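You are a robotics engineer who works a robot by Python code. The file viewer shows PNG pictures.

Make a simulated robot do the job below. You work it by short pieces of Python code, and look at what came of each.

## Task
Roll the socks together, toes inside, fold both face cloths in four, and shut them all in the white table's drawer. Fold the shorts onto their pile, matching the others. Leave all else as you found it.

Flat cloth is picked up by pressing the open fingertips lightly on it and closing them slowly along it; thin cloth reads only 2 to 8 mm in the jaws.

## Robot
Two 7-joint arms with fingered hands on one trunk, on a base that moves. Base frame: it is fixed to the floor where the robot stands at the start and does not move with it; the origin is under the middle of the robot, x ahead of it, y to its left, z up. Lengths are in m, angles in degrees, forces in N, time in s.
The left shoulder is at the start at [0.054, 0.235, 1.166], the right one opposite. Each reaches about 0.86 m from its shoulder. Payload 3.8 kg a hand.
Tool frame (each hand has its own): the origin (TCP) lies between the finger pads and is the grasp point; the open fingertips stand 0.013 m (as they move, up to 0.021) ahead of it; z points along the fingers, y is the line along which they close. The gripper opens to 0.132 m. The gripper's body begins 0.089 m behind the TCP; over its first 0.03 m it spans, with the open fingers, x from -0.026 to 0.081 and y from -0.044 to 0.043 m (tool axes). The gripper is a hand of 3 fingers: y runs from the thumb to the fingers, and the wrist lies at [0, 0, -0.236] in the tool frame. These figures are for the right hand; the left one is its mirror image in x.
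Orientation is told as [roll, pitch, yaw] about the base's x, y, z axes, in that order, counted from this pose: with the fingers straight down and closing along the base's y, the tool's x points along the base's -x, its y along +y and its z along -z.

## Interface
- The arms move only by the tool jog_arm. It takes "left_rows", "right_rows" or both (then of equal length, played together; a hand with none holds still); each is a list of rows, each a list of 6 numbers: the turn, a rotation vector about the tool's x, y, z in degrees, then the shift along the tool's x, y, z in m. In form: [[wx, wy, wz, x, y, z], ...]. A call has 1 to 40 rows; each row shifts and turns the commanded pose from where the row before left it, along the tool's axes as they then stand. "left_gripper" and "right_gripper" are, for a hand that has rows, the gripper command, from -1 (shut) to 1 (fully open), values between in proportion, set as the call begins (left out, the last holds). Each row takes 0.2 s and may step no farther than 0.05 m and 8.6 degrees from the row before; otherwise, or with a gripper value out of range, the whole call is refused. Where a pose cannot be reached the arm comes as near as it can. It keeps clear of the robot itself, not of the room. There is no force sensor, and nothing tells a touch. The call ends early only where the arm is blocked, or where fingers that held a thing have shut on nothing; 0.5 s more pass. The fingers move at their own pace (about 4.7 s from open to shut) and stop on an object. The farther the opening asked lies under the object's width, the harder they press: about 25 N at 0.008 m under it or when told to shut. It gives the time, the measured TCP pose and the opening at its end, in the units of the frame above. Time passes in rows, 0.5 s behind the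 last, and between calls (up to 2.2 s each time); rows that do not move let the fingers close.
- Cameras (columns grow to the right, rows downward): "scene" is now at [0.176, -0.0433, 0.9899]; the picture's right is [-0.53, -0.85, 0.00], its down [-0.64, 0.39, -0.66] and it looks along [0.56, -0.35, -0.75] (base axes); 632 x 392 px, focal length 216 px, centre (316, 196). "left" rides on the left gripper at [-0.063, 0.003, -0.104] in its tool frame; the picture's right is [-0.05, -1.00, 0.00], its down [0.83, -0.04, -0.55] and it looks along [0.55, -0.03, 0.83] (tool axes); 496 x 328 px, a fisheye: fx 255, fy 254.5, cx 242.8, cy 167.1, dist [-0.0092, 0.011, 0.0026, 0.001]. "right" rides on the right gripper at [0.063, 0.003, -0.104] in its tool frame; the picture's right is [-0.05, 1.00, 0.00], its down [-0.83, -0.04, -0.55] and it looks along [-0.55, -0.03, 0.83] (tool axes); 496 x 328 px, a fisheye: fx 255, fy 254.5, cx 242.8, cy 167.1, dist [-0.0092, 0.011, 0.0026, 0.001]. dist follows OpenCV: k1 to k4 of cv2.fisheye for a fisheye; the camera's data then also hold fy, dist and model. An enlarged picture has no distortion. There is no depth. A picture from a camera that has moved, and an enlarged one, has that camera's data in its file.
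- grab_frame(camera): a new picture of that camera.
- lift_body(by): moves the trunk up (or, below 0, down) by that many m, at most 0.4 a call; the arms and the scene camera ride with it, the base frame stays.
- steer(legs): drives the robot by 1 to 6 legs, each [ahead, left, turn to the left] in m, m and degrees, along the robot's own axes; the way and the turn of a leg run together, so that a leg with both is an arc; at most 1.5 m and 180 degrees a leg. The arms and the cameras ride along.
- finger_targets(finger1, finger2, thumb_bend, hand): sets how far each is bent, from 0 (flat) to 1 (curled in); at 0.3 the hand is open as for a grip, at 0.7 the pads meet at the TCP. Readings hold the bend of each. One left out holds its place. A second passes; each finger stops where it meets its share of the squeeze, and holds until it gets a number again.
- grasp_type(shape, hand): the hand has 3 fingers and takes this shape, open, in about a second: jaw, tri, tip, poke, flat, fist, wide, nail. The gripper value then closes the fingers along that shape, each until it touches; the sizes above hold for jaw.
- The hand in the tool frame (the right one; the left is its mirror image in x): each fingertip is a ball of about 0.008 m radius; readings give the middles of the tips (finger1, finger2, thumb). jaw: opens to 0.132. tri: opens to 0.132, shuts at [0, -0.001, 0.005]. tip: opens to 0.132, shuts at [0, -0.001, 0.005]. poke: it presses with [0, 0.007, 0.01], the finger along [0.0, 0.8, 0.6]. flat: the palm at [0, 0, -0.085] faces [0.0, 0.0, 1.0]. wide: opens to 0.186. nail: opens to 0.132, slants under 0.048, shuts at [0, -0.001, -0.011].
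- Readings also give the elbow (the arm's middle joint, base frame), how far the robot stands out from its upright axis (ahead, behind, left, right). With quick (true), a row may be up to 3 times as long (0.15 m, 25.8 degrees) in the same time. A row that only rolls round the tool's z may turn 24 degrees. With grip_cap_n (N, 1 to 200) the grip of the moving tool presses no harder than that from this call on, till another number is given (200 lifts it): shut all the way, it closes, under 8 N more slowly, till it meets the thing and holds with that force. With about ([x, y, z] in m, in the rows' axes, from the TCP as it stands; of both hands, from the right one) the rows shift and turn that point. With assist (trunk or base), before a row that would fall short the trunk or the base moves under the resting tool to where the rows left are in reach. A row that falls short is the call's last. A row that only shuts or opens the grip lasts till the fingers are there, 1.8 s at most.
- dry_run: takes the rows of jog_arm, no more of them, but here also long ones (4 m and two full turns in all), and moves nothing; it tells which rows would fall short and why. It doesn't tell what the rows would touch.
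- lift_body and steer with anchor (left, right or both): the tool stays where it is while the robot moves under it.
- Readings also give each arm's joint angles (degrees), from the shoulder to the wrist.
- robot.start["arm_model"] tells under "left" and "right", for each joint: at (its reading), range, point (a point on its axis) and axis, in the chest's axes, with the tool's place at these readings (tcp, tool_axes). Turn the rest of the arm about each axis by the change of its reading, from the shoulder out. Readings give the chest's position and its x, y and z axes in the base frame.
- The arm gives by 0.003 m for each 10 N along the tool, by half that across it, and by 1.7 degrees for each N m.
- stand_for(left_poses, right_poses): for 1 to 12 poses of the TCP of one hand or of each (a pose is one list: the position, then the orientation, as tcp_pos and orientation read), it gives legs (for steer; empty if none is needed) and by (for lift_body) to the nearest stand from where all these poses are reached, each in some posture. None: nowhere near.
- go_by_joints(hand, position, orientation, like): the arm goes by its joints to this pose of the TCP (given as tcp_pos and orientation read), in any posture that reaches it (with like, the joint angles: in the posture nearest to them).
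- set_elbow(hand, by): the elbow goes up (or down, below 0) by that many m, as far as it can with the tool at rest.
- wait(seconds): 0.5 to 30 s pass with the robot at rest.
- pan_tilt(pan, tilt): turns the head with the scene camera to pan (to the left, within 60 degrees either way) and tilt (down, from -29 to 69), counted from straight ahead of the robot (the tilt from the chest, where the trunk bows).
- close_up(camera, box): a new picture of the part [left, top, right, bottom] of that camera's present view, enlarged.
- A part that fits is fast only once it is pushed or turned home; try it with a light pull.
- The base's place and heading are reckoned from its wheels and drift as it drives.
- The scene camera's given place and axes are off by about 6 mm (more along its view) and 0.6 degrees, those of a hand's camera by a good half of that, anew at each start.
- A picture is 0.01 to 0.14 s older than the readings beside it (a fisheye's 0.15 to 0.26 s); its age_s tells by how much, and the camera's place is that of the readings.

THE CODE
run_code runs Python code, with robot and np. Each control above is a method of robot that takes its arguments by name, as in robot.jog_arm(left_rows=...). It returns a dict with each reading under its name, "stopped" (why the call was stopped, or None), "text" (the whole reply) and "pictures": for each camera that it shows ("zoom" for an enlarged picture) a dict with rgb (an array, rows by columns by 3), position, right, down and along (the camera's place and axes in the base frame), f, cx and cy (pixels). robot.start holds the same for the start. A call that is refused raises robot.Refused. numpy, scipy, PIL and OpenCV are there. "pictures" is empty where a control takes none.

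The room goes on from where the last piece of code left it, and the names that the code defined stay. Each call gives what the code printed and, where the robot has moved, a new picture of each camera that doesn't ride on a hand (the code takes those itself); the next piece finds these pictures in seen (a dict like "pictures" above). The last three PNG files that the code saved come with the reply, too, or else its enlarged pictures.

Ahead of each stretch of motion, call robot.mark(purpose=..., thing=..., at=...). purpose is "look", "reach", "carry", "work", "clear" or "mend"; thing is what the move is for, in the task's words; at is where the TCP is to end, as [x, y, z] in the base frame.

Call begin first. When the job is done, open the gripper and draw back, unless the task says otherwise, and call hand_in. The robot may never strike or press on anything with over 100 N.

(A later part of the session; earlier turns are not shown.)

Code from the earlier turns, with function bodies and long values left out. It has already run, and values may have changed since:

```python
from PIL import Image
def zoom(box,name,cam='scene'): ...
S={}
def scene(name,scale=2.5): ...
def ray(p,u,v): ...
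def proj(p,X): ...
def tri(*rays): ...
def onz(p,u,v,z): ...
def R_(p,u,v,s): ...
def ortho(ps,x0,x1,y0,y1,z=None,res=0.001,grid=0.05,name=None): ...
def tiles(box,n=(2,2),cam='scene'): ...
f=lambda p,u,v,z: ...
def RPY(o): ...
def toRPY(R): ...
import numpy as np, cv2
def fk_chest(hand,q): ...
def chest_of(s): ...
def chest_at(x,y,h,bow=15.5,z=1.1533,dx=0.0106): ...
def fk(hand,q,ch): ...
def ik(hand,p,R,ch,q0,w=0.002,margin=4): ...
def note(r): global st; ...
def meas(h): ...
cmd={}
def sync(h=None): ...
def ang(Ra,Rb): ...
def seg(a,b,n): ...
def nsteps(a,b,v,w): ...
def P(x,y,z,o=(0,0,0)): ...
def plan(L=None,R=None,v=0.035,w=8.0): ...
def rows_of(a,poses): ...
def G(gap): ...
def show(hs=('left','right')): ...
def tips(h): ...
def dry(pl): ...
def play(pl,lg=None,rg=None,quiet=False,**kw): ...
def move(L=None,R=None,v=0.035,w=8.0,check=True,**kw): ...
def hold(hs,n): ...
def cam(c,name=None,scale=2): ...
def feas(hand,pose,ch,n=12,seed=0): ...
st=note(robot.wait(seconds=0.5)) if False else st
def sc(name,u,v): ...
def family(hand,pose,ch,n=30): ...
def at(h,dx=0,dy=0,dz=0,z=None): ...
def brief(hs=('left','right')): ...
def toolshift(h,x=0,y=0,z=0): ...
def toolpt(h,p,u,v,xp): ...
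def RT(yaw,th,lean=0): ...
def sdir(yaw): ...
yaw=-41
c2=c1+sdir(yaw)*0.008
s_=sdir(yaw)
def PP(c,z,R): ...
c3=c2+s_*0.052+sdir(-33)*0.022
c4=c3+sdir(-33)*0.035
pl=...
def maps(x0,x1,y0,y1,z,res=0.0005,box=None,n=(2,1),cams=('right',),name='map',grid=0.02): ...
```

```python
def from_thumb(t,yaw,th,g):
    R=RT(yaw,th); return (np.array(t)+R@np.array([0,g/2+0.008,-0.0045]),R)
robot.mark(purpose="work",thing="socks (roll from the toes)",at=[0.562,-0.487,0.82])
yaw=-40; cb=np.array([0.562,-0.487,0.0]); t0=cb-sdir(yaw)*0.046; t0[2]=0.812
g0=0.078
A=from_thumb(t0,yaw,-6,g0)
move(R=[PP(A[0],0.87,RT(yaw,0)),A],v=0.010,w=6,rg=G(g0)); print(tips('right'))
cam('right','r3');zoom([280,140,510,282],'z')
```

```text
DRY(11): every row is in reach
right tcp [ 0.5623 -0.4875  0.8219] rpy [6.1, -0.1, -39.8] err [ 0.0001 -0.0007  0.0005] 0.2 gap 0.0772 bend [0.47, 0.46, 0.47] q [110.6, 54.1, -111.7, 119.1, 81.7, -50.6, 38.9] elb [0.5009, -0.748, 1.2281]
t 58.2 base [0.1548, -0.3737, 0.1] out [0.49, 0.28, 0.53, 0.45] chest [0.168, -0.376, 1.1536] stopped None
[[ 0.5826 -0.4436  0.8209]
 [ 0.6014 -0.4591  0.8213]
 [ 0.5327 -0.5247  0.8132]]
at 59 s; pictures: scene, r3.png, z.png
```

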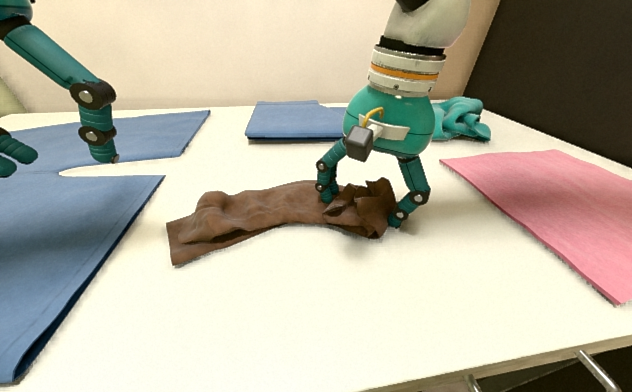

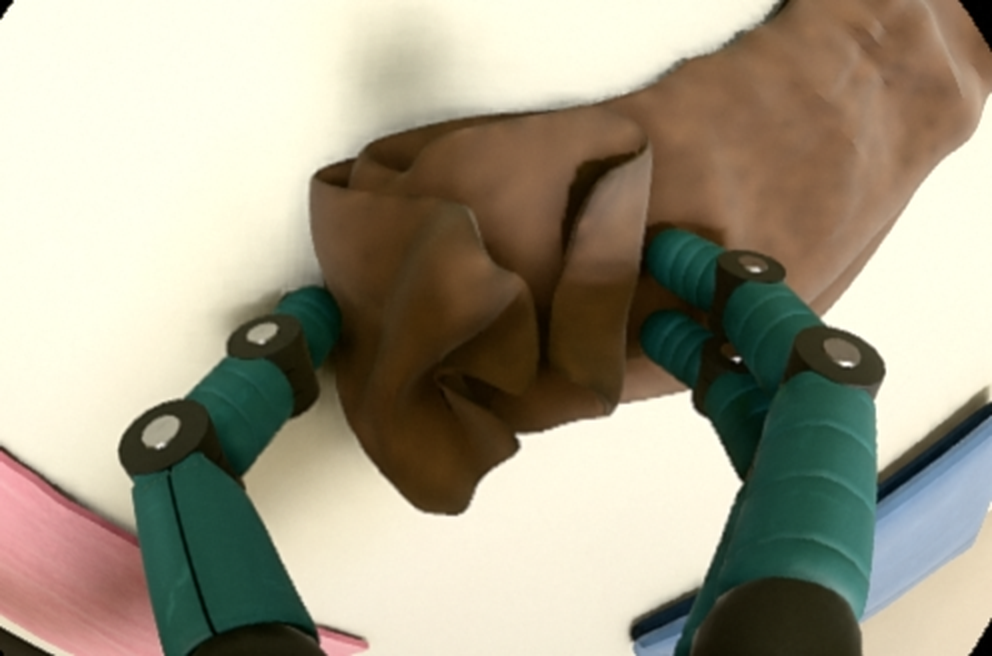

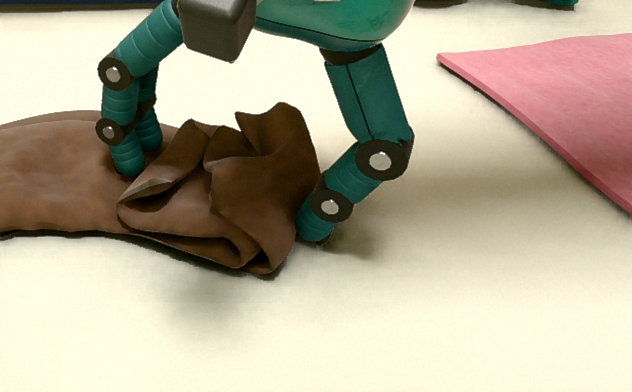

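```python
print(cmd['right'][0], st['t'])
def squeeze(h,t0,t1,yaw,th0,th1,g0,g1,extra=2,**kw):
    n=int(np.ceil(abs(g0-g1)/0.0056)); ps=[]
    for k in range(1,n+1):
        s=k/n
        ps.append(from_thumb(t0+(t1-t0)*s,yaw,th0+(th1-th0)*s**2,g0+(g1-g0)*s))
    ps+=[ps[-1]]*extra
    pl={h:ps}
    if not dry(pl): raise RuntimeError('reach')
    play(pl,**{h[0]+'g':G(g1)},**kw)
t1=t0+sdir(yaw)*0.016; t1[2]=0.8125
squeeze('right',t0,t1,yaw,-6,-28,0.078,0.014); print(tips('right'))
cam('right','r3');zoom([280,140,510,282],'z')
```

```text
[ 0.5622 -0.4868  0.8214] 58.2
DRY(14): every row is in reach
right tcp [ 0.5504 -0.5015  0.8232] rpy [27.8, -0.1, -39.9] err [ 0.0005 -0.     -0.0003] 0.2 gap 0.0143 bend [0.65, 0.65, 0.66] q [97.2, 70.4, -108.3, 134.0, 43.0, -40.2, 56.2] elb [0.445, -0.836, 1.192]
t 62.1 base [0.1547, -0.3737, 0.1] out [0.49, 0.28, 0.53, 0.54] chest [0.168, -0.3757, 1.1536] stopped None
[[ 0.5517 -0.4813  0.8259]
 [ 0.5707 -0.4965  0.8266]
 [ 0.5436 -0.5103  0.8143]]
at 62 s; pictures: scene, r3.png, z.png
```

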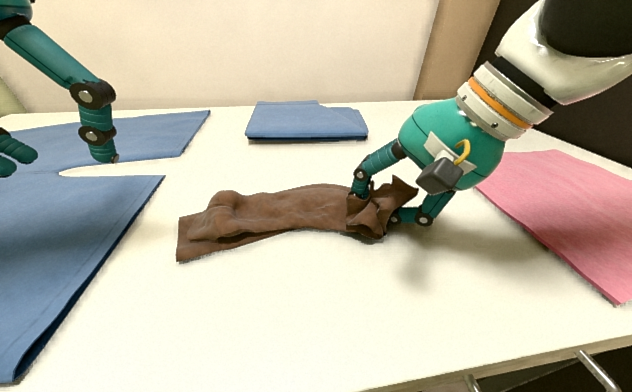

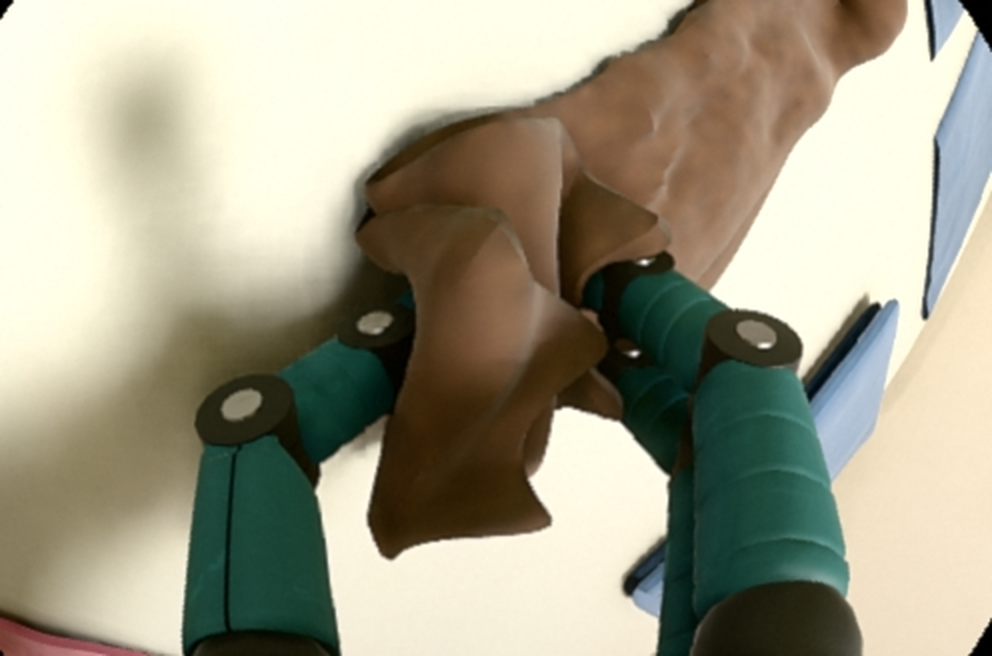

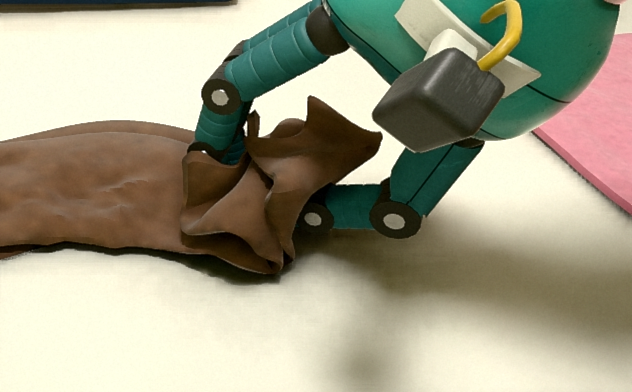

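```python
robot.mark(purpose="work",thing="socks (roll from the toes)",at=[0.585,-0.432,0.842])
Lw=[P(0.55,-0.16,0.92),P(0.53,-0.11,0.92),P(0.52,-0.08,0.92),P(0.52,-0.08,0.92)]
Rw=[P(0.556,-0.494,0.845,RT(-38,-5)),P(0.568,-0.474,0.862,RT(-32,25)),P(0.580,-0.450,0.860,RT(-24,48)),P(0.586,-0.430,0.842,RT(-18,56))]
move(L=Lw,R=Rw,v=0.012,w=6,rg=G(0.005))
cam('right','r3');zoom([240,130,470,272],'z')
```

```text
DRY(18): every row is in reach
left tcp [ 0.5217 -0.081   0.921 ] rpy [0.2, -0.1, -0.2] err [ 0.0017 -0.001   0.001 ] 0.3 gap 0.0551 bend [0.53, 0.54, 0.53] q [88.0, 92.1, -74.8, 130.4, -85.8, 77.7, -31.7] elb [0.3438, 0.1511, 1.219]
right tcp [ 0.5862 -0.4301  0.8412] rpy [-56.1, -0.1, -18.1] err [ 0.0002 -0.0001 -0.0008] 0.2 gap 0.007 bend [0.69, 0.69, 0.68] q [107.6, -3.2, -118.5, 42.9, 111.9, -112.8, -10.8] elb [0.496, -0.457, 1.119]
t 66.2 base [0.1547, -0.3737, 0.1] out [0.54, 0.28, 0.6, 0.32] chest [0.1692, -0.3758, 1.1521] stopped None
at 67 s; pictures: scene, r3.png, z.png
```

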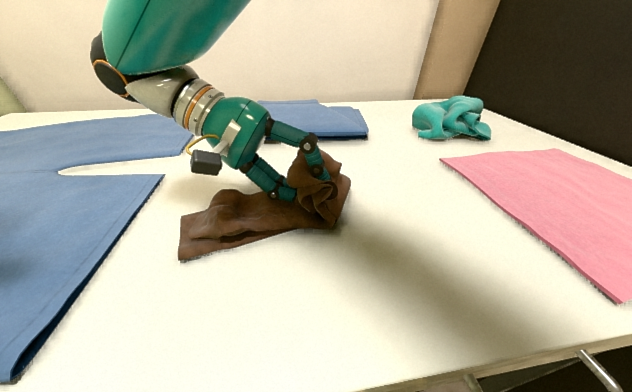

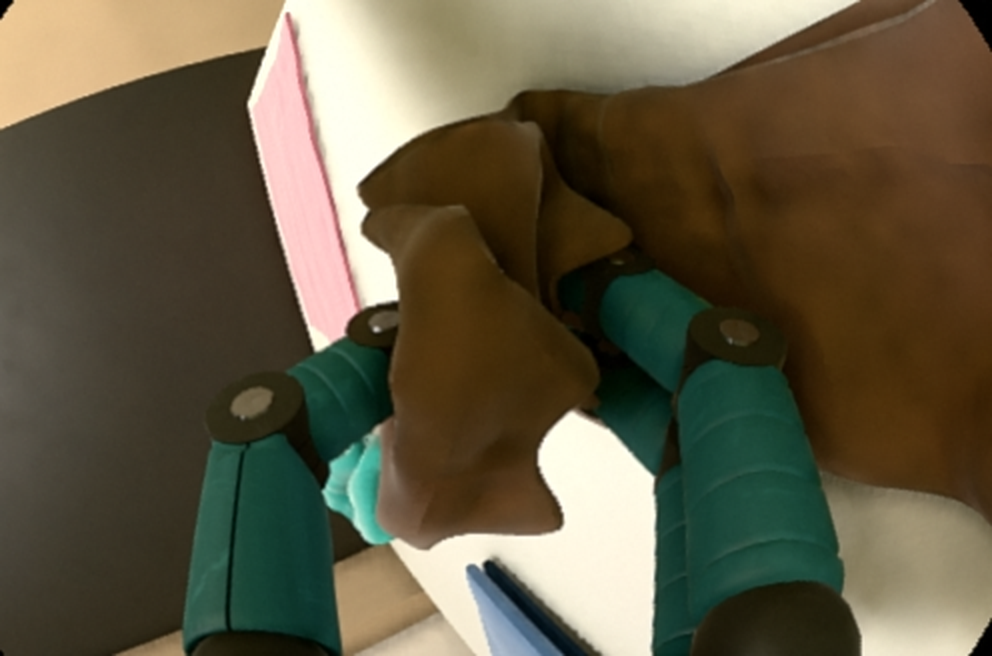

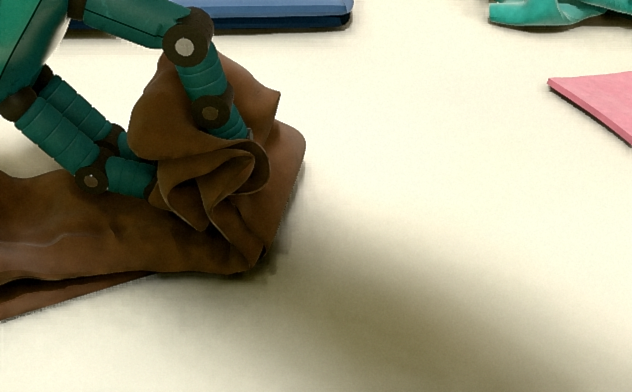

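```python
c3=np.array([0.586,-0.430,0]); d=sdir(-8)
pl=plan(R=[PP(c3+d*0.004,0.846,RT(-18,52)),PP(c3+d*0.028,0.852,RT(-16,42)),PP(c3+d*0.032,0.895,RT(-14,20))],v=[0.002,0.007,0.012],w=5)
dry(pl); play(pl,rg=G(0.06))
cam('right','r3');zoom([220,130,450,272],'z')
maps(0.46,0.70,-0.54,-0.20,0.815,res=0.0005)
```

```text
DRY(12): every row is in reach
right tcp [ 0.5905 -0.3976  0.8941] rpy [-20.0, -0.2, -13.8] err [ 0.      0.0007 -0.0009] 0.3 gap 0.0608 bend [0.52, 0.52, 0.52] q [121.1, 24.8, -105.9, 86.0, 111.3, -81.8, 1.6] elb [0.5258, -0.5751, 1.248]
t 70.1 base [0.1547, -0.3737, 0.1] out [0.5, 0.28, 0.6, 0.3] chest [0.1683, -0.3758, 1.1532] stopped None
at 70 s; pictures: scene, r3.png, z.png, map.png
```

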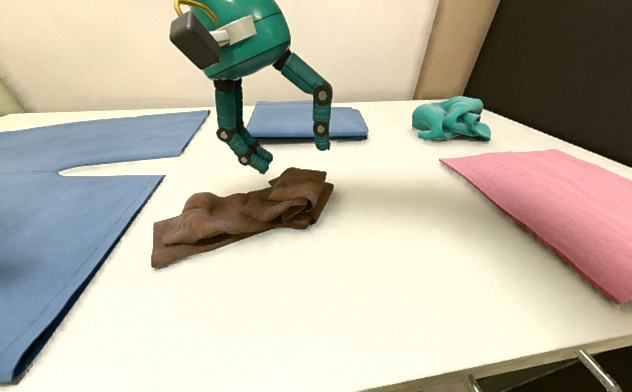

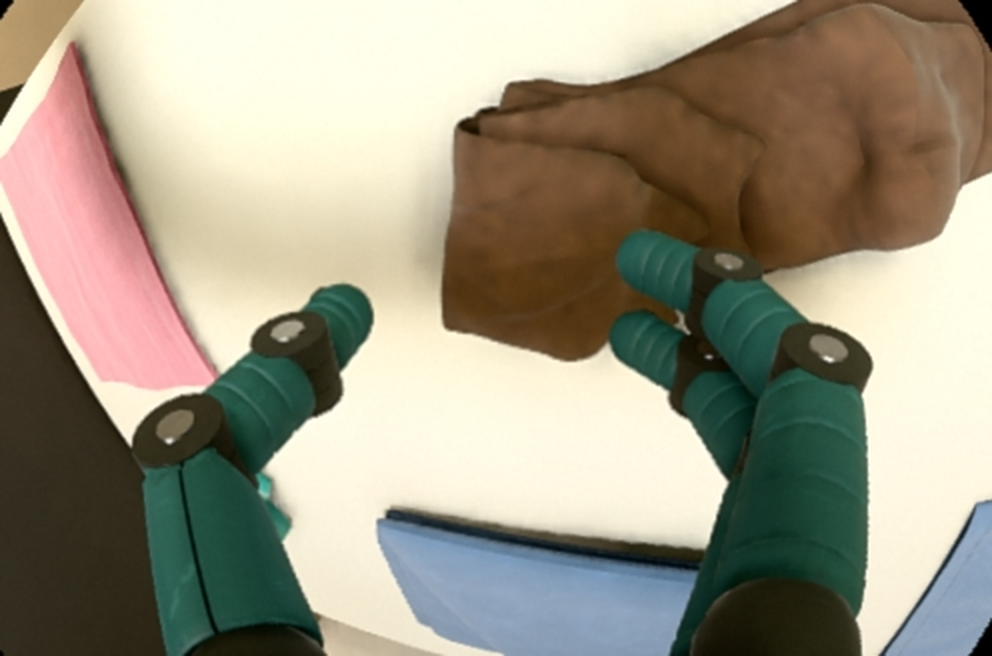

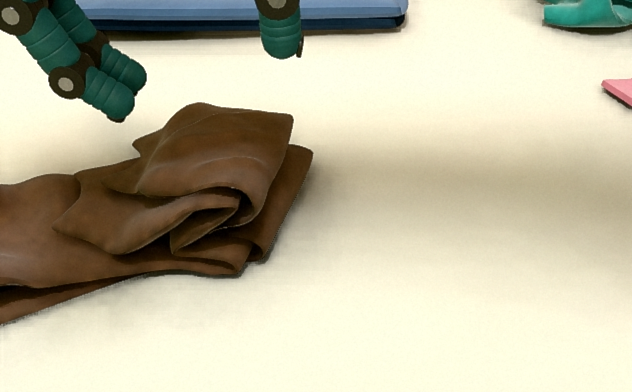

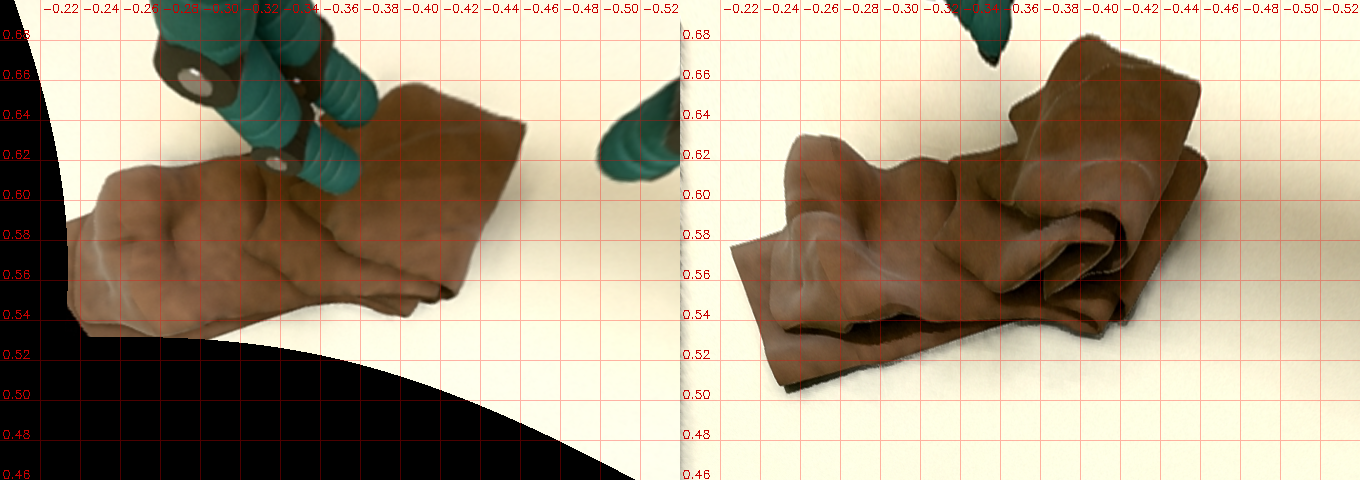

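```python
Z=zoom([220,130,450,272],'z'); cam('right','r3')
r3=S['r3']
print('upper fold near',tri(R_(r3,460,128,2),ray(Z,252,208)))
print('upper fold far',tri(R_(r3,445,325,2),ray(Z,293,115)))
print('lower fold near (inner)',tri(R_(r3,508,84,2),ray(Z,240,273)))
print('inner toe tip',tri(R_(r3,765,143,2),ray(Z,53,229)))
print('outer far front',tri(R_(r3,580,358,2),ray(Z,195,103)))
print('lower fold far',onz(Z,312,152,0.81),'lower outer near',onz(Z,266,258,0.806))
Z2=zoom([255,160,345,240],'z2')
zr=zoom([190,20,400,190],'zr','right')
```

```text
upper fold near (array([ 0.5524, -0.4187,  0.834 ]), [0.0012, 0.0012])
upper fold far (array([ 0.6287, -0.4531,  0.8316]), [0.002, 0.002])
lower fold near (inner) (array([ 0.5433, -0.4102,  0.8028]), [0.0023, 0.0023])
inner toe tip (array([ 0.5771, -0.3239,  0.8139]), [0.0033, 0.0033])
outer far front (array([ 0.6461, -0.3994,  0.8342]), [0.0029, 0.0029])
lower fold far [ 0.6241 -0.4653  0.81  ] lower outer near [ 0.5489 -0.4254  0.806 ]
at 70 s; pictures: r3.png, z2.png, zr.png
```

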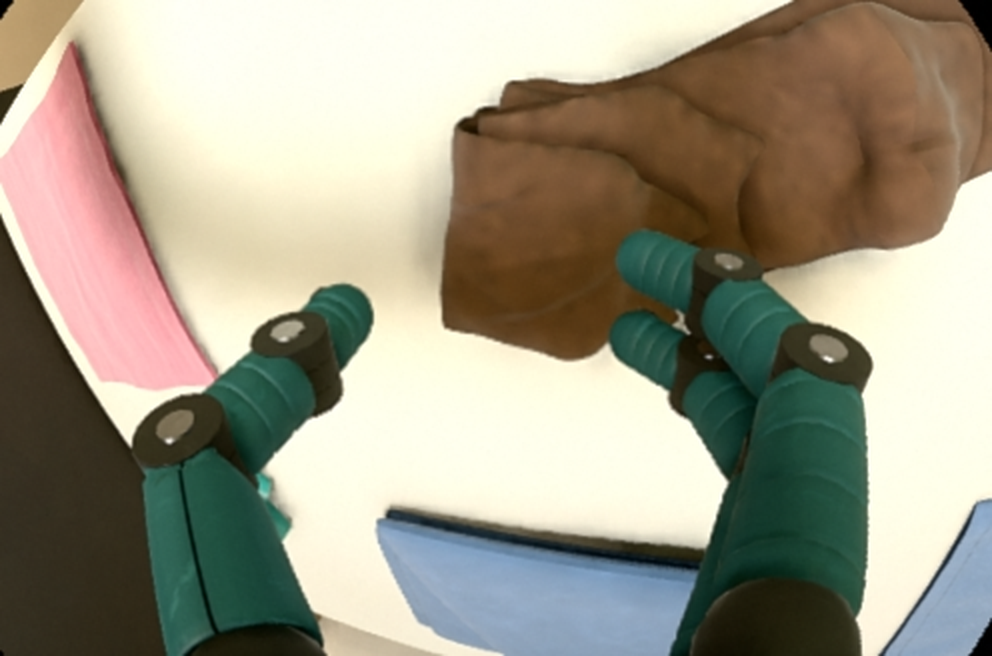

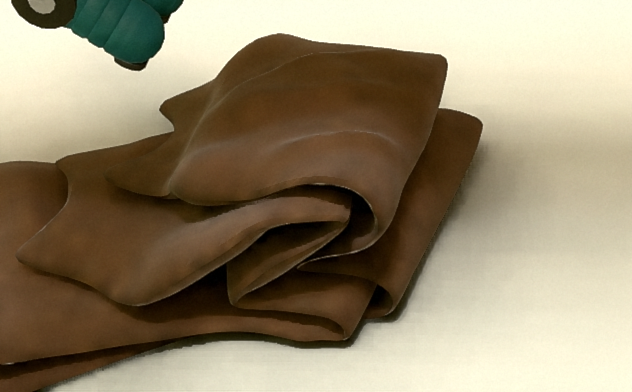

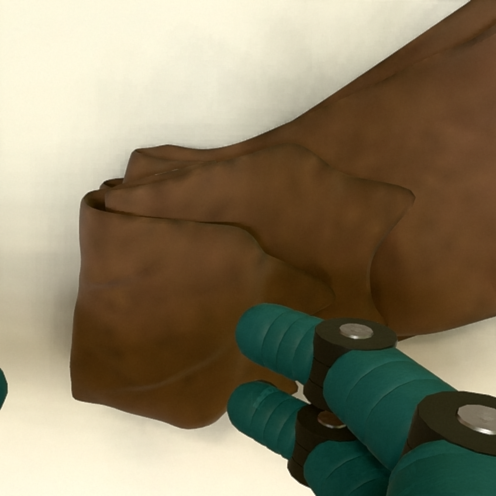

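```python
def from_fingers(f,yaw,th,g):
    R=RT(yaw,th); return (np.array(f)-R@np.array([0,g/2+0.008,0.005]),R)
robot.mark(purpose="mend",thing="socks (pull the pleat out)",at=[0.588,-0.441,0.84])
yaw=-24; fc=np.array([0.590,-0.436,0.832]); g=0.036
tA=fc-sdir(yaw)*0.022; tA[2]=0.8245
A=from_thumb(tA,yaw,-38,g)
Lp=from_fingers([0.558,-0.262,0.85],18,25,0.012)
move(L=[P(0.54,-0.17,0.90,RT(8,12)),Lp],R=[PP(A[0]-sdir(yaw)*0.005,0.885,RT(yaw,-15)),PP(A[0]-sdir(yaw)*0.004,A[0][2]+0.004,A[1])],v=0.012,w=6,lg=G(0.012),rg=G(g))
print(tips('right'),tips('left'))
cam('left','l3');cam('right','r3');Z=zoom([150,130,420,298],'z')
```

```text
DRY(18): every row is in reach
left tcp [ 0.563  -0.2732  0.8612] rpy [-25.1, 0.3, 18.2] err [ 0.0017 -0.0011  0.0008] 0.4 gap 0.0113 bend [0.66, 0.67, 0.66] q [81.8, 69.2, -76.9, 126.0, -102.5, 52.7, 5.0] elb [0.434, 0.0958, 1.1441]
right tcp [ 0.5861 -0.4436  0.8472] rpy [37.7, 0.1, -24.0] err [-0.0005 -0.     -0.0009] 0.3 gap 0.0365 bend [0.59, 0.59, 0.59] q [97.1, 67.4, -104.0, 124.7, 55.6, -25.0, 31.4] elb [0.458, -0.8231, 1.1869]
t 74.6 base [0.1547, -0.3737, 0.1] out [0.47, 0.28, 0.54, 0.52] chest [0.1683, -0.3755, 1.1531] stopped None
[[ 0.5859 -0.4171  0.8587]
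 [ 0.6072 -0.4267  0.8586]
 [ 0.5781 -0.4614  0.8276]] [[ 0.5711 -0.2592  0.8509]
 [ 0.5482 -0.2676  0.8509]
 [ 0.5681 -0.2878  0.8643]]
at 75 s; pictures: scene, l3.png, r3.png, z.png
```

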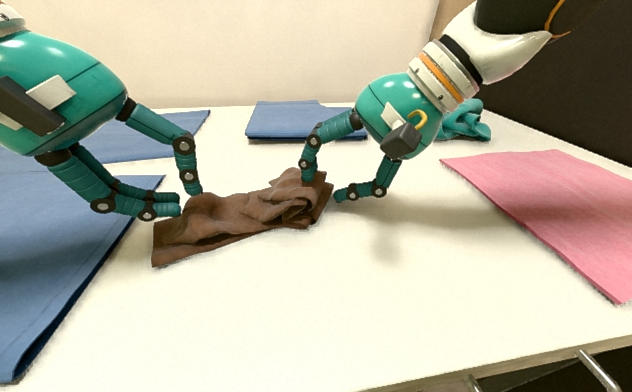

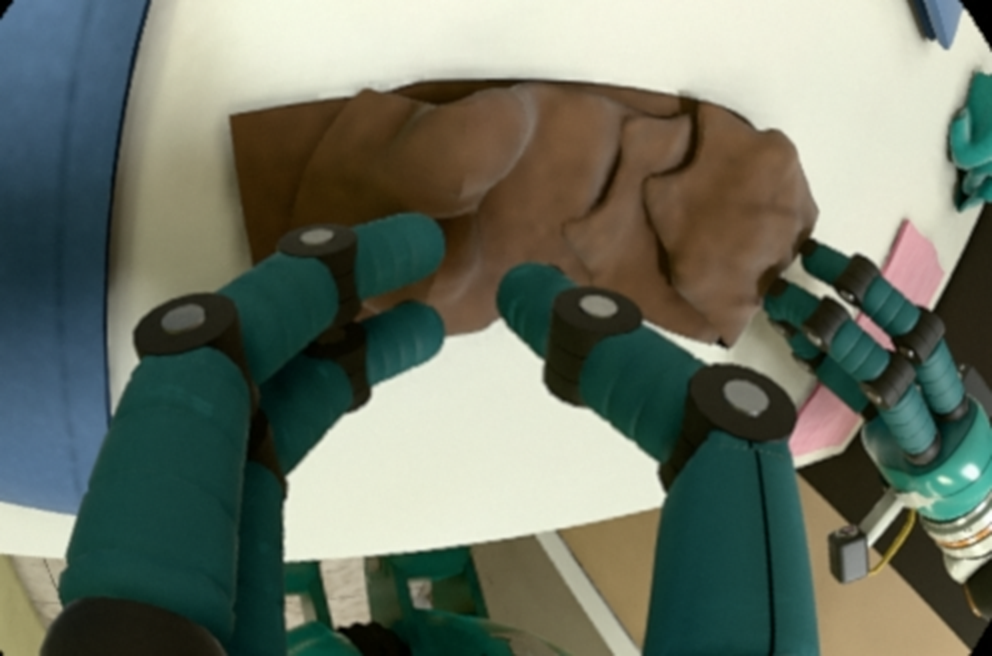

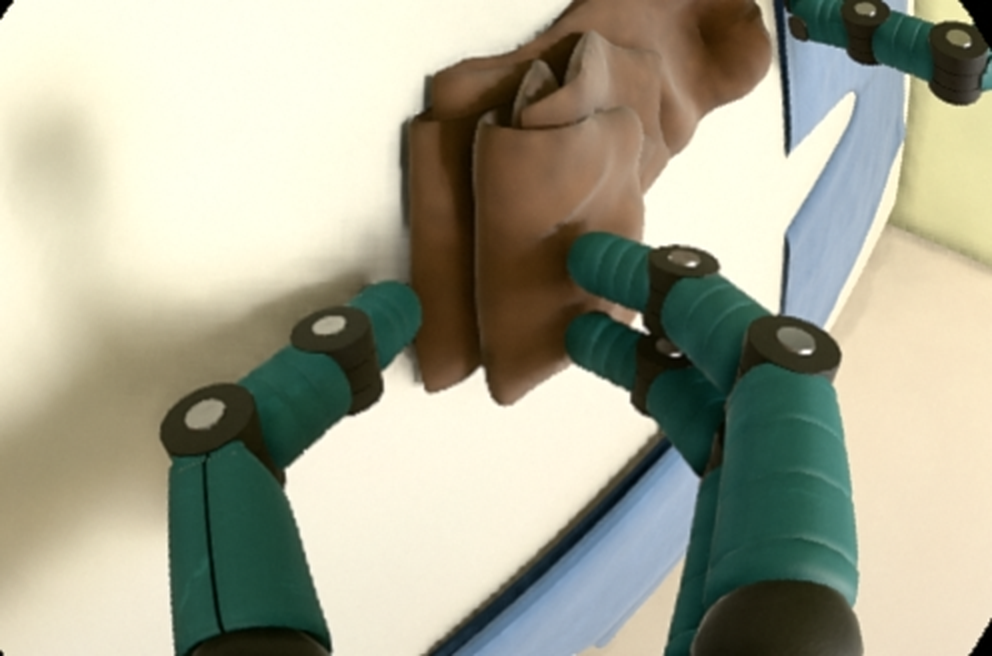

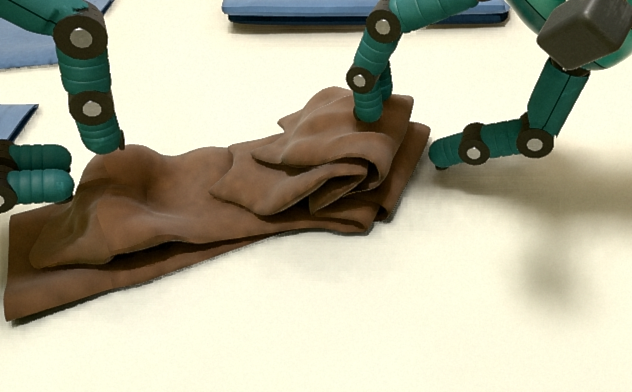

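```python
Lp=from_fingers([0.560,-0.258,0.8150],18,18,0.012)
t0=tA.copy(); t0[2]=0.8235
move(L=[Lp],R=[from_thumb(t0,yaw,-40,g)],v=0.008,quiet=True); brief()
t1=fc+sdir(yaw)*0.012; t1[2]=0.8235
tm=fc+sdir(yaw)*0.0; tm[2]=0.8235
move(R=[from_thumb(tm,yaw,-42,g)],v=0.006,quiet=True,check=False)
squeeze('right',tm,t1,yaw,-42,-42,g,0.0,extra=3); print(tips('right'))
cam('right','r3');Z=zoom([220,130,450,272],'z')
```

```text
DRY(5): every row is in reach
left z 0.8242 err [ 0.0015 -0.0004  0.0001] gap 0.0113 tipsz [0.0047 0.0052 0.0037] tipsy [ 0.0141  0.0134 -0.0153] rpy [-17.9, -0.1, 18.2]
right z 0.8429 err [ 0.0002 -0.0004 -0.0008] gap 0.0365 tipsz [0.0057 0.0056 0.0036] tipsy [ 0.0261  0.026  -0.0274] rpy [39.8, 0.1, -23.9]
DRY(10): every row is in reach
right tcp [ 0.5958 -0.4228  0.8319] rpy [41.9, -0.3, -24.0] err [-0.0003 -0.0004 -0.0003] 0.3 gap 0.0 bend [0.7, 0.7, 0.7] q [89.9, 64.2, -98.8, 121.4, 47.3, -23.7, 35.1] elb [0.4631, -0.8188, 1.1531]
t 80.0 base [0.1547, -0.3737, 0.1] out [0.48, 0.28, 0.52, 0.52] chest [0.1683, -0.3758, 1.1531] stopped None
[[ 0.5884 -0.4103  0.8317]
 [ 0.6109 -0.4185  0.8323]
 [ 0.5955 -0.4243  0.8236]]
at 80 s; pictures: scene, r3.png, z.png
```

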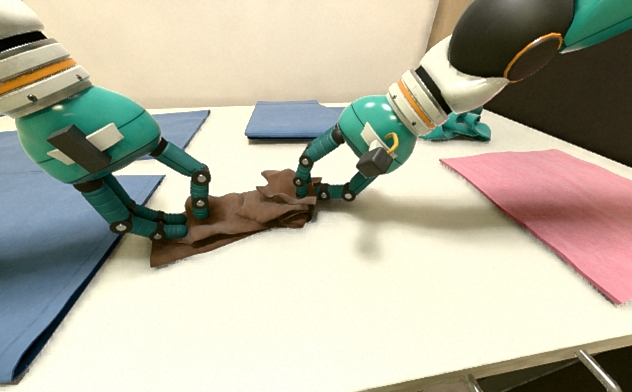

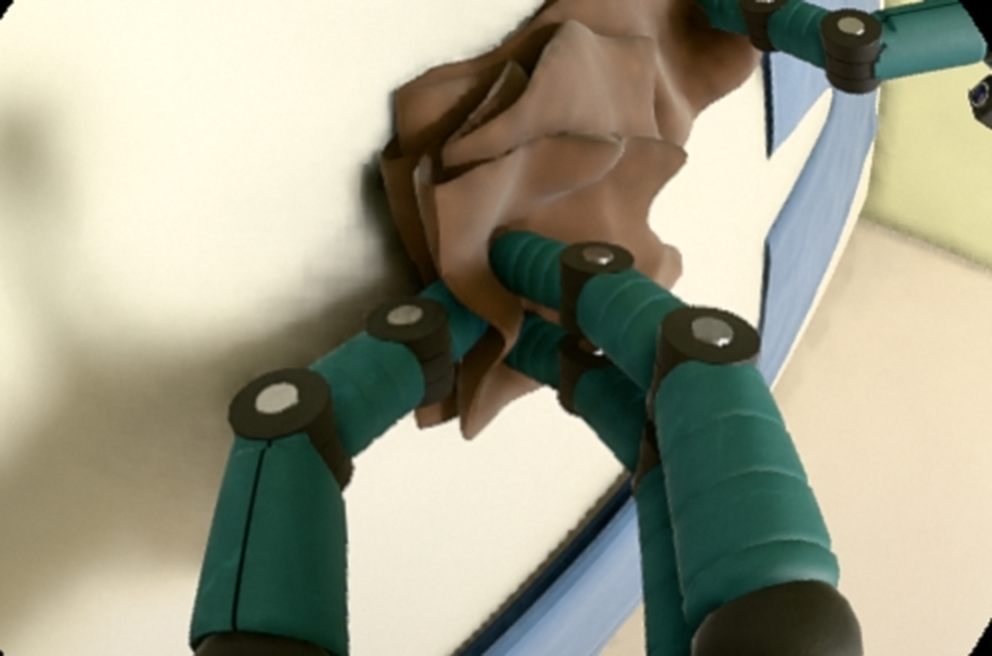

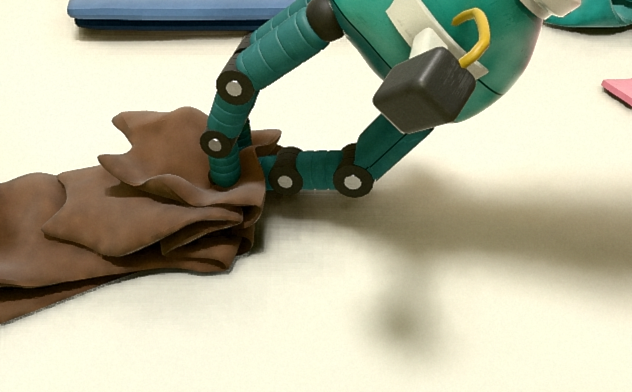

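```python
move(L=[at('left',dz=-0.004)],v=0.004,quiet=True,check=False); brief(('left',))
p0=cmd['right'][0].copy()
move(R=[PP(p0-sdir(-24)*0.015,0.850,RT(-26,-38)),PP(p0-sdir(-28)*0.055,0.850,RT(-32,-35))],v=0.008)
cam('right','r3');Z=zoom([220,130,450,272],'z')
```

```text
left z 0.8218 err [ 0.0015 -0.0004  0.0017] gap 0.0119 tipsz [0.0047 0.0046 0.0037] tipsy [ 0.0141  0.0136 -0.0153] rpy [-18.0, -0.1, 18.3]
DRY(9): every row is in reach
right tcp [ 0.5701 -0.4719  0.8489] rpy [34.9, -0.1, -32.0] err [-0.0002 -0.001  -0.0011] 0.1 gap 0.0 bend [0.71, 0.7, 0.7] q [92.1, 71.9, -98.5, 131.4, 48.7, -34.7, 41.8] elb [0.4371, -0.8459, 1.1779]
t 83.0 base [0.1547, -0.3737, 0.1] out [0.48, 0.28, 0.52, 0.55] chest [0.1682, -0.3758, 1.1531] stopped None
at 83 s; pictures: scene, r3.png, z.png
```

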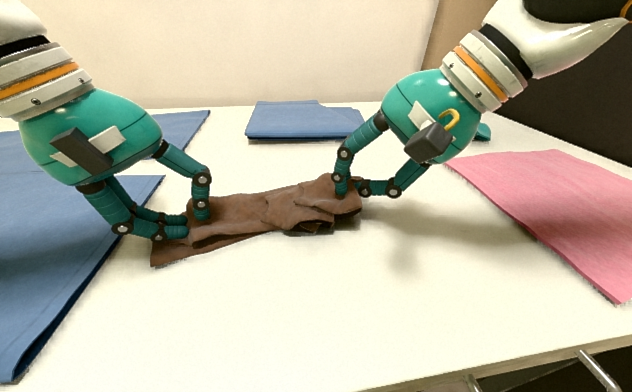

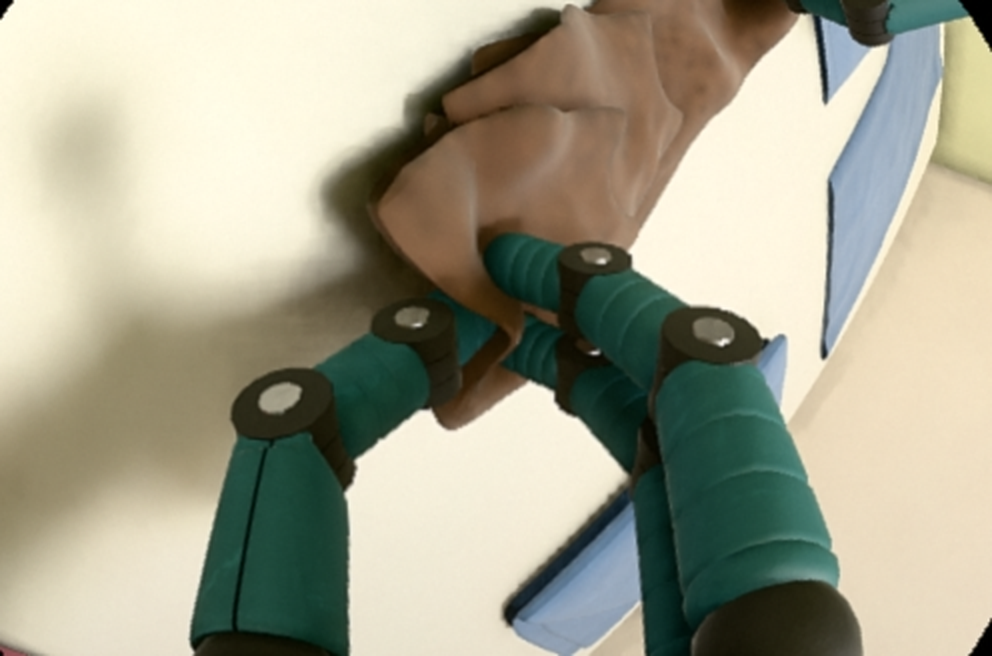

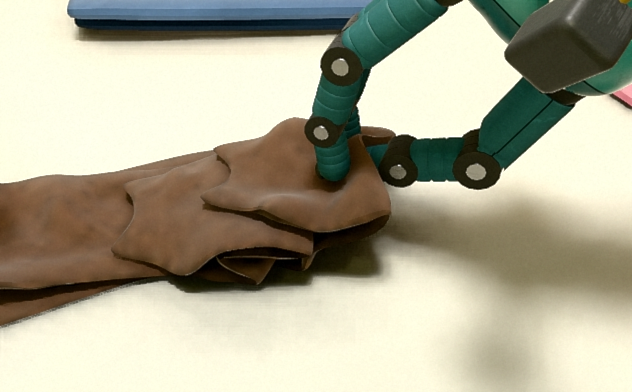

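```python
move(R=[P(0.548,-0.506,0.845,RT(-38,-32)),P(0.541,-0.515,0.830,RT(-40,-30))],v=0.008)
cam('right','r3');cam('left','l3');Z=zoom([240,130,470,272],'z')
```

```text
DRY(9): every row is in reach
right tcp [ 0.5406 -0.5153  0.8292] rpy [30.0, 0.0, -40.0] err [-0.0004 -0.0003 -0.0008] 0.0 gap 0.0 bend [0.71, 0.7, 0.7] q [88.5, 76.5, -99.6, 137.5, 42.2, -41.7, 51.2] elb [0.4159, -0.8649, 1.1739]
t 85.3 base [0.1547, -0.3737, 0.1] out [0.48, 0.28, 0.52, 0.56] chest [0.1687, -0.3755, 1.1524] stopped None
at 85 s; pictures: scene, r3.png, l3.png, z.png
```

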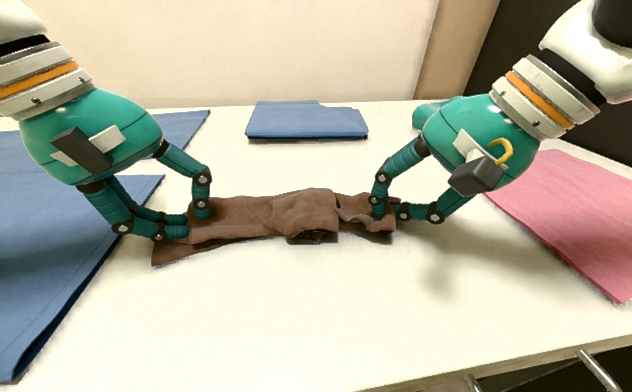

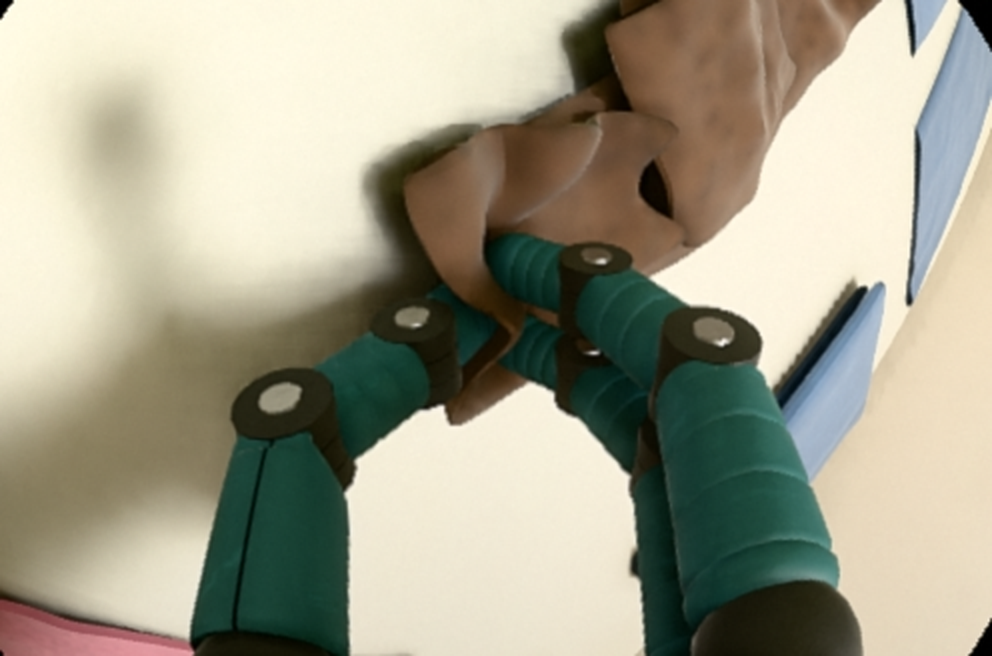

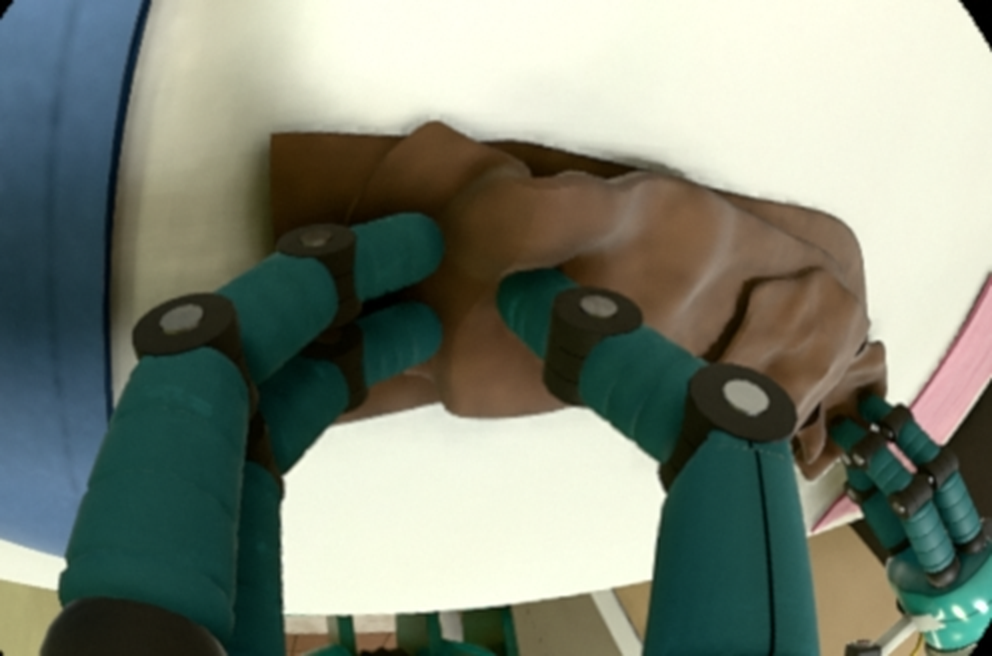

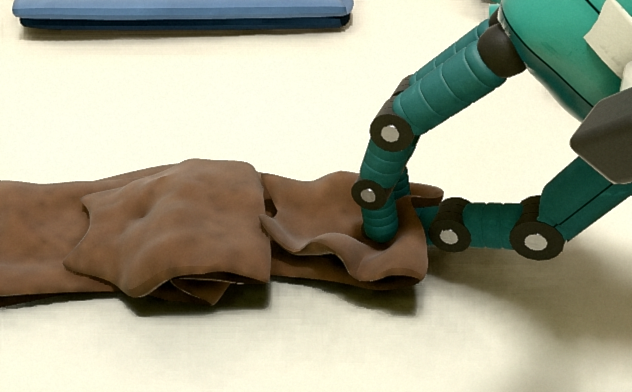

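```python
p0=cmd['right'][0].copy()
pl=plan(R=[PP(p0+sdir(-40)*0.0,0.834,RT(-40,-30)),PP(p0-sdir(-40)*0.012,0.848,RT(-38,-20)),PP(p0+sdir(-35)*0.015,0.885,RT(-30,10))],v=[0.001,0.005,0.010],w=6)
dry(pl); play(pl,rg=G(0.04))
cam('right','r3');Z=zoom([240,130,470,272],'z')
maps(0.46,0.70,-0.58,-0.20,0.815,res=0.0005)
```

```text
DRY(14): every row is in reach
right tcp [ 0.5497 -0.5039  0.8845] rpy [-10.1, 0.2, -30.0] err [ 0.0001 -0.0012 -0.0005] 0.2 gap 0.0413 bend [0.58, 0.58, 0.58] q [113.2, 52.2, -101.5, 113.9, 100.0, -74.0, 20.5] elb [0.5051, -0.7319, 1.2419]
t 88.5 base [0.1547, -0.3737, 0.1] out [0.48, 0.28, 0.52, 0.43] chest [0.1681, -0.376, 1.1533] stopped None
at 88 s; pictures: scene, r3.png, z.png, map.png
```

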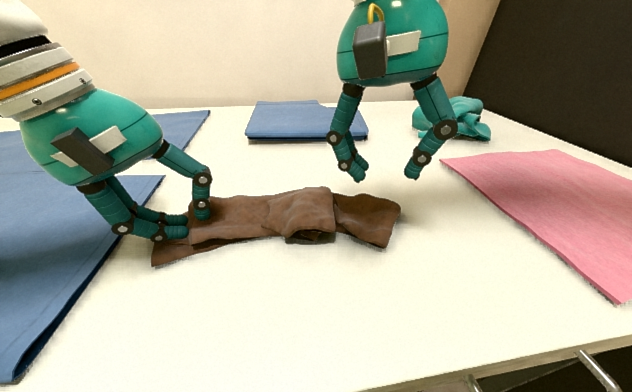

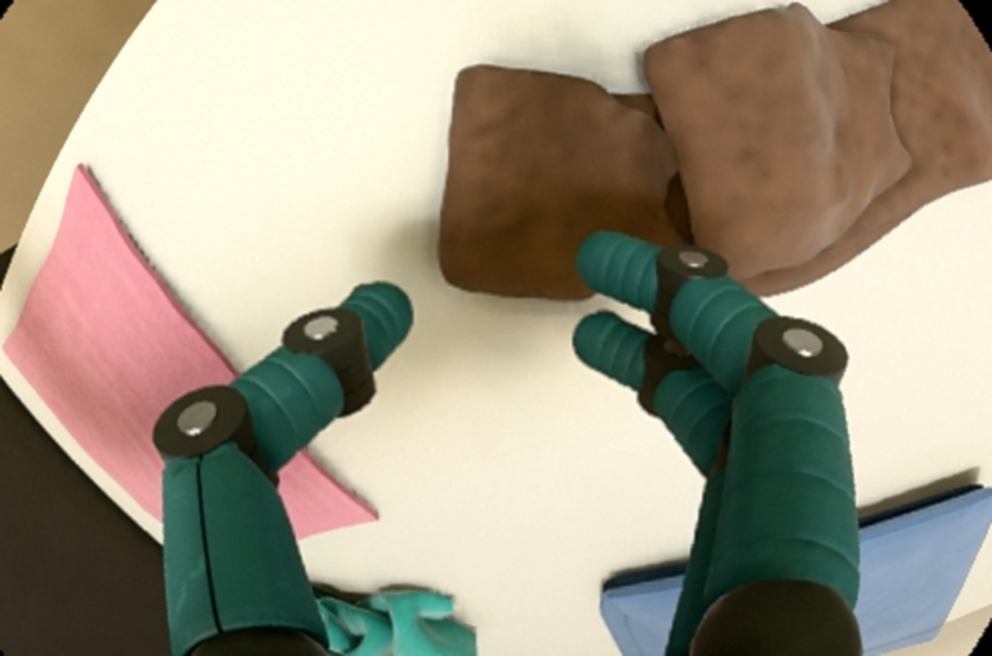

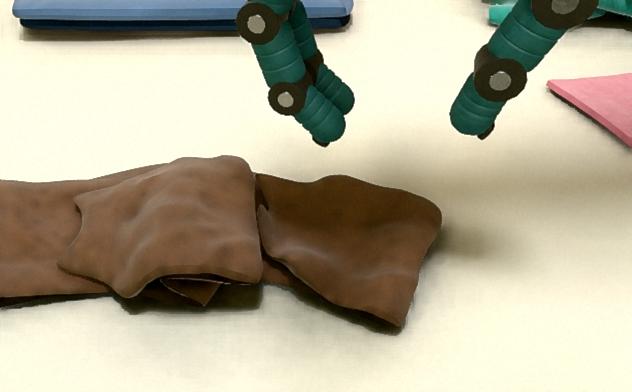

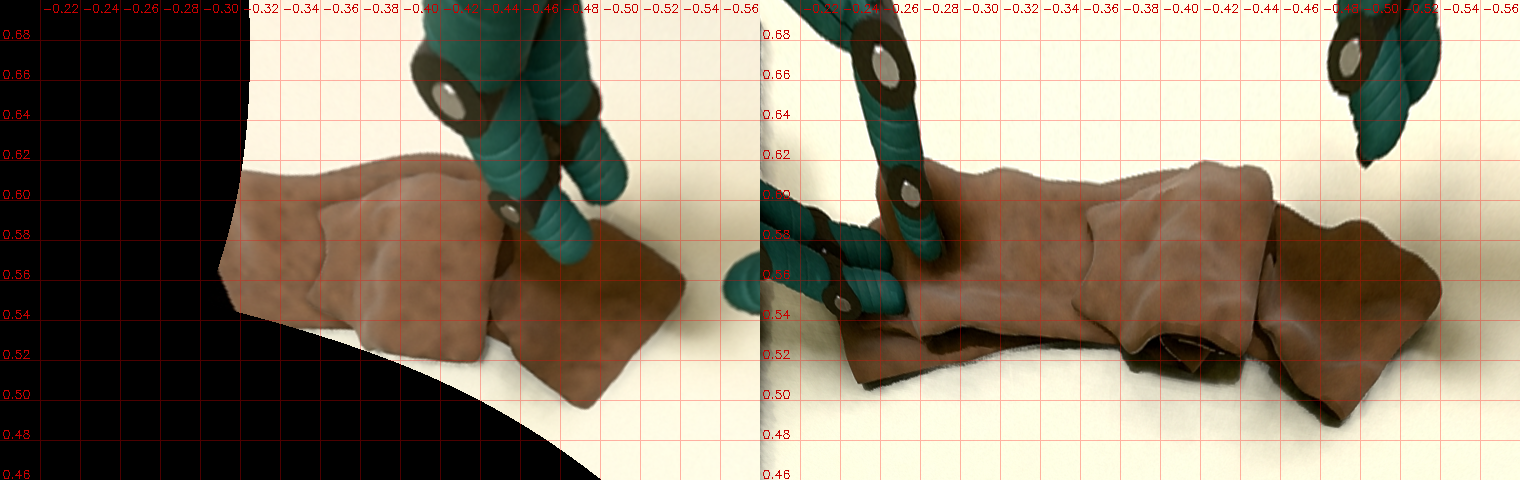

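```python
yaw=-37; f0=np.array([0.560,-0.474,0.8165]); g=0.04
f1=f0-sdir(yaw)*0.062
move(R=[from_fingers(f0+[0,0,0.025],yaw,20,g),from_fingers(f0,yaw,22,g)],v=0.008,quiet=True); brief(('right',))
move(R=[from_fingers(f1,yaw,22,g)],v=0.008,quiet=True); brief(('right',))
cam('right','r3');Z=zoom([240,130,470,272],'z')
```

```text
DRY(8): every row is in reach
right z 0.8312 err [ 0.0003 -0.0009 -0.0004] gap 0.0413 tipsz [0.0052 0.0058 0.0035] tipsy [ 0.028   0.0272 -0.0289] rpy [-21.9, 0.0, -37.0]
DRY(8): every row is in reach
right z 0.8319 err [ 0.0002 -0.0009  0.0003] gap 0.041 tipsz [0.0052 0.0058 0.0035] tipsy [ 0.028   0.0272 -0.0289] rpy [-21.8, 0.0, -37.0]
at 93 s; pictures: scene, r3.png, z.png
```

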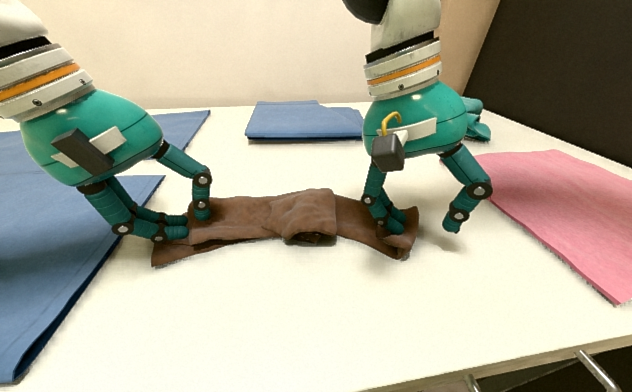

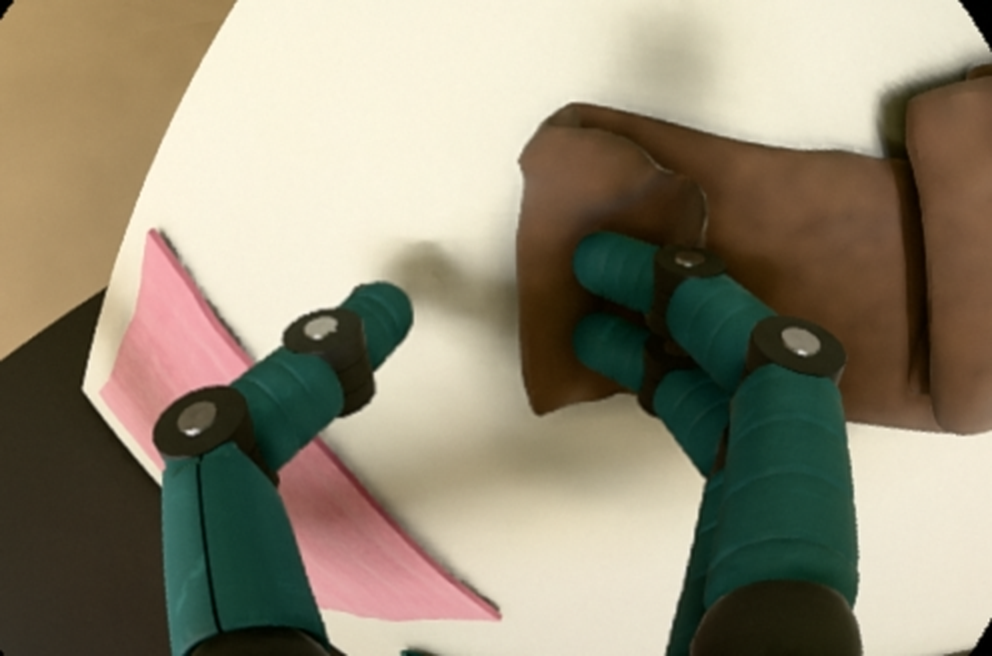

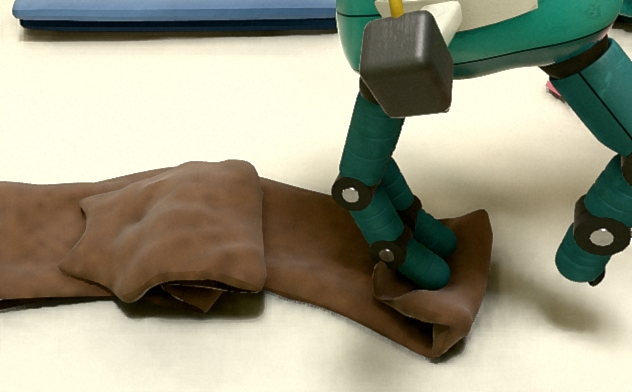

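```python
yaw=-10; fc=np.array([0.565,-0.448,0.828]); g=0.036
tA=fc-sdir(yaw)*0.030; tA[2]=0.832
A=from_thumb(tA,yaw,-38,g)
move(R=[at('right',dz=0.025),PP(A[0]-sdir(yaw)*0.02,0.868,RT(-20,-15)),A],v=0.010,w=6,rg=G(g),quiet=True); print(tips('right'))
cam('right','r3');Z=zoom([240,130,470,272],'z')
```

```text
DRY(17): every row is in reach
[[ 0.5546 -0.4358  0.8627]
 [ 0.5774 -0.4401  0.8634]
 [ 0.5598 -0.4794  0.8324]]
at 96 s; pictures: scene, r3.png, z.png
```

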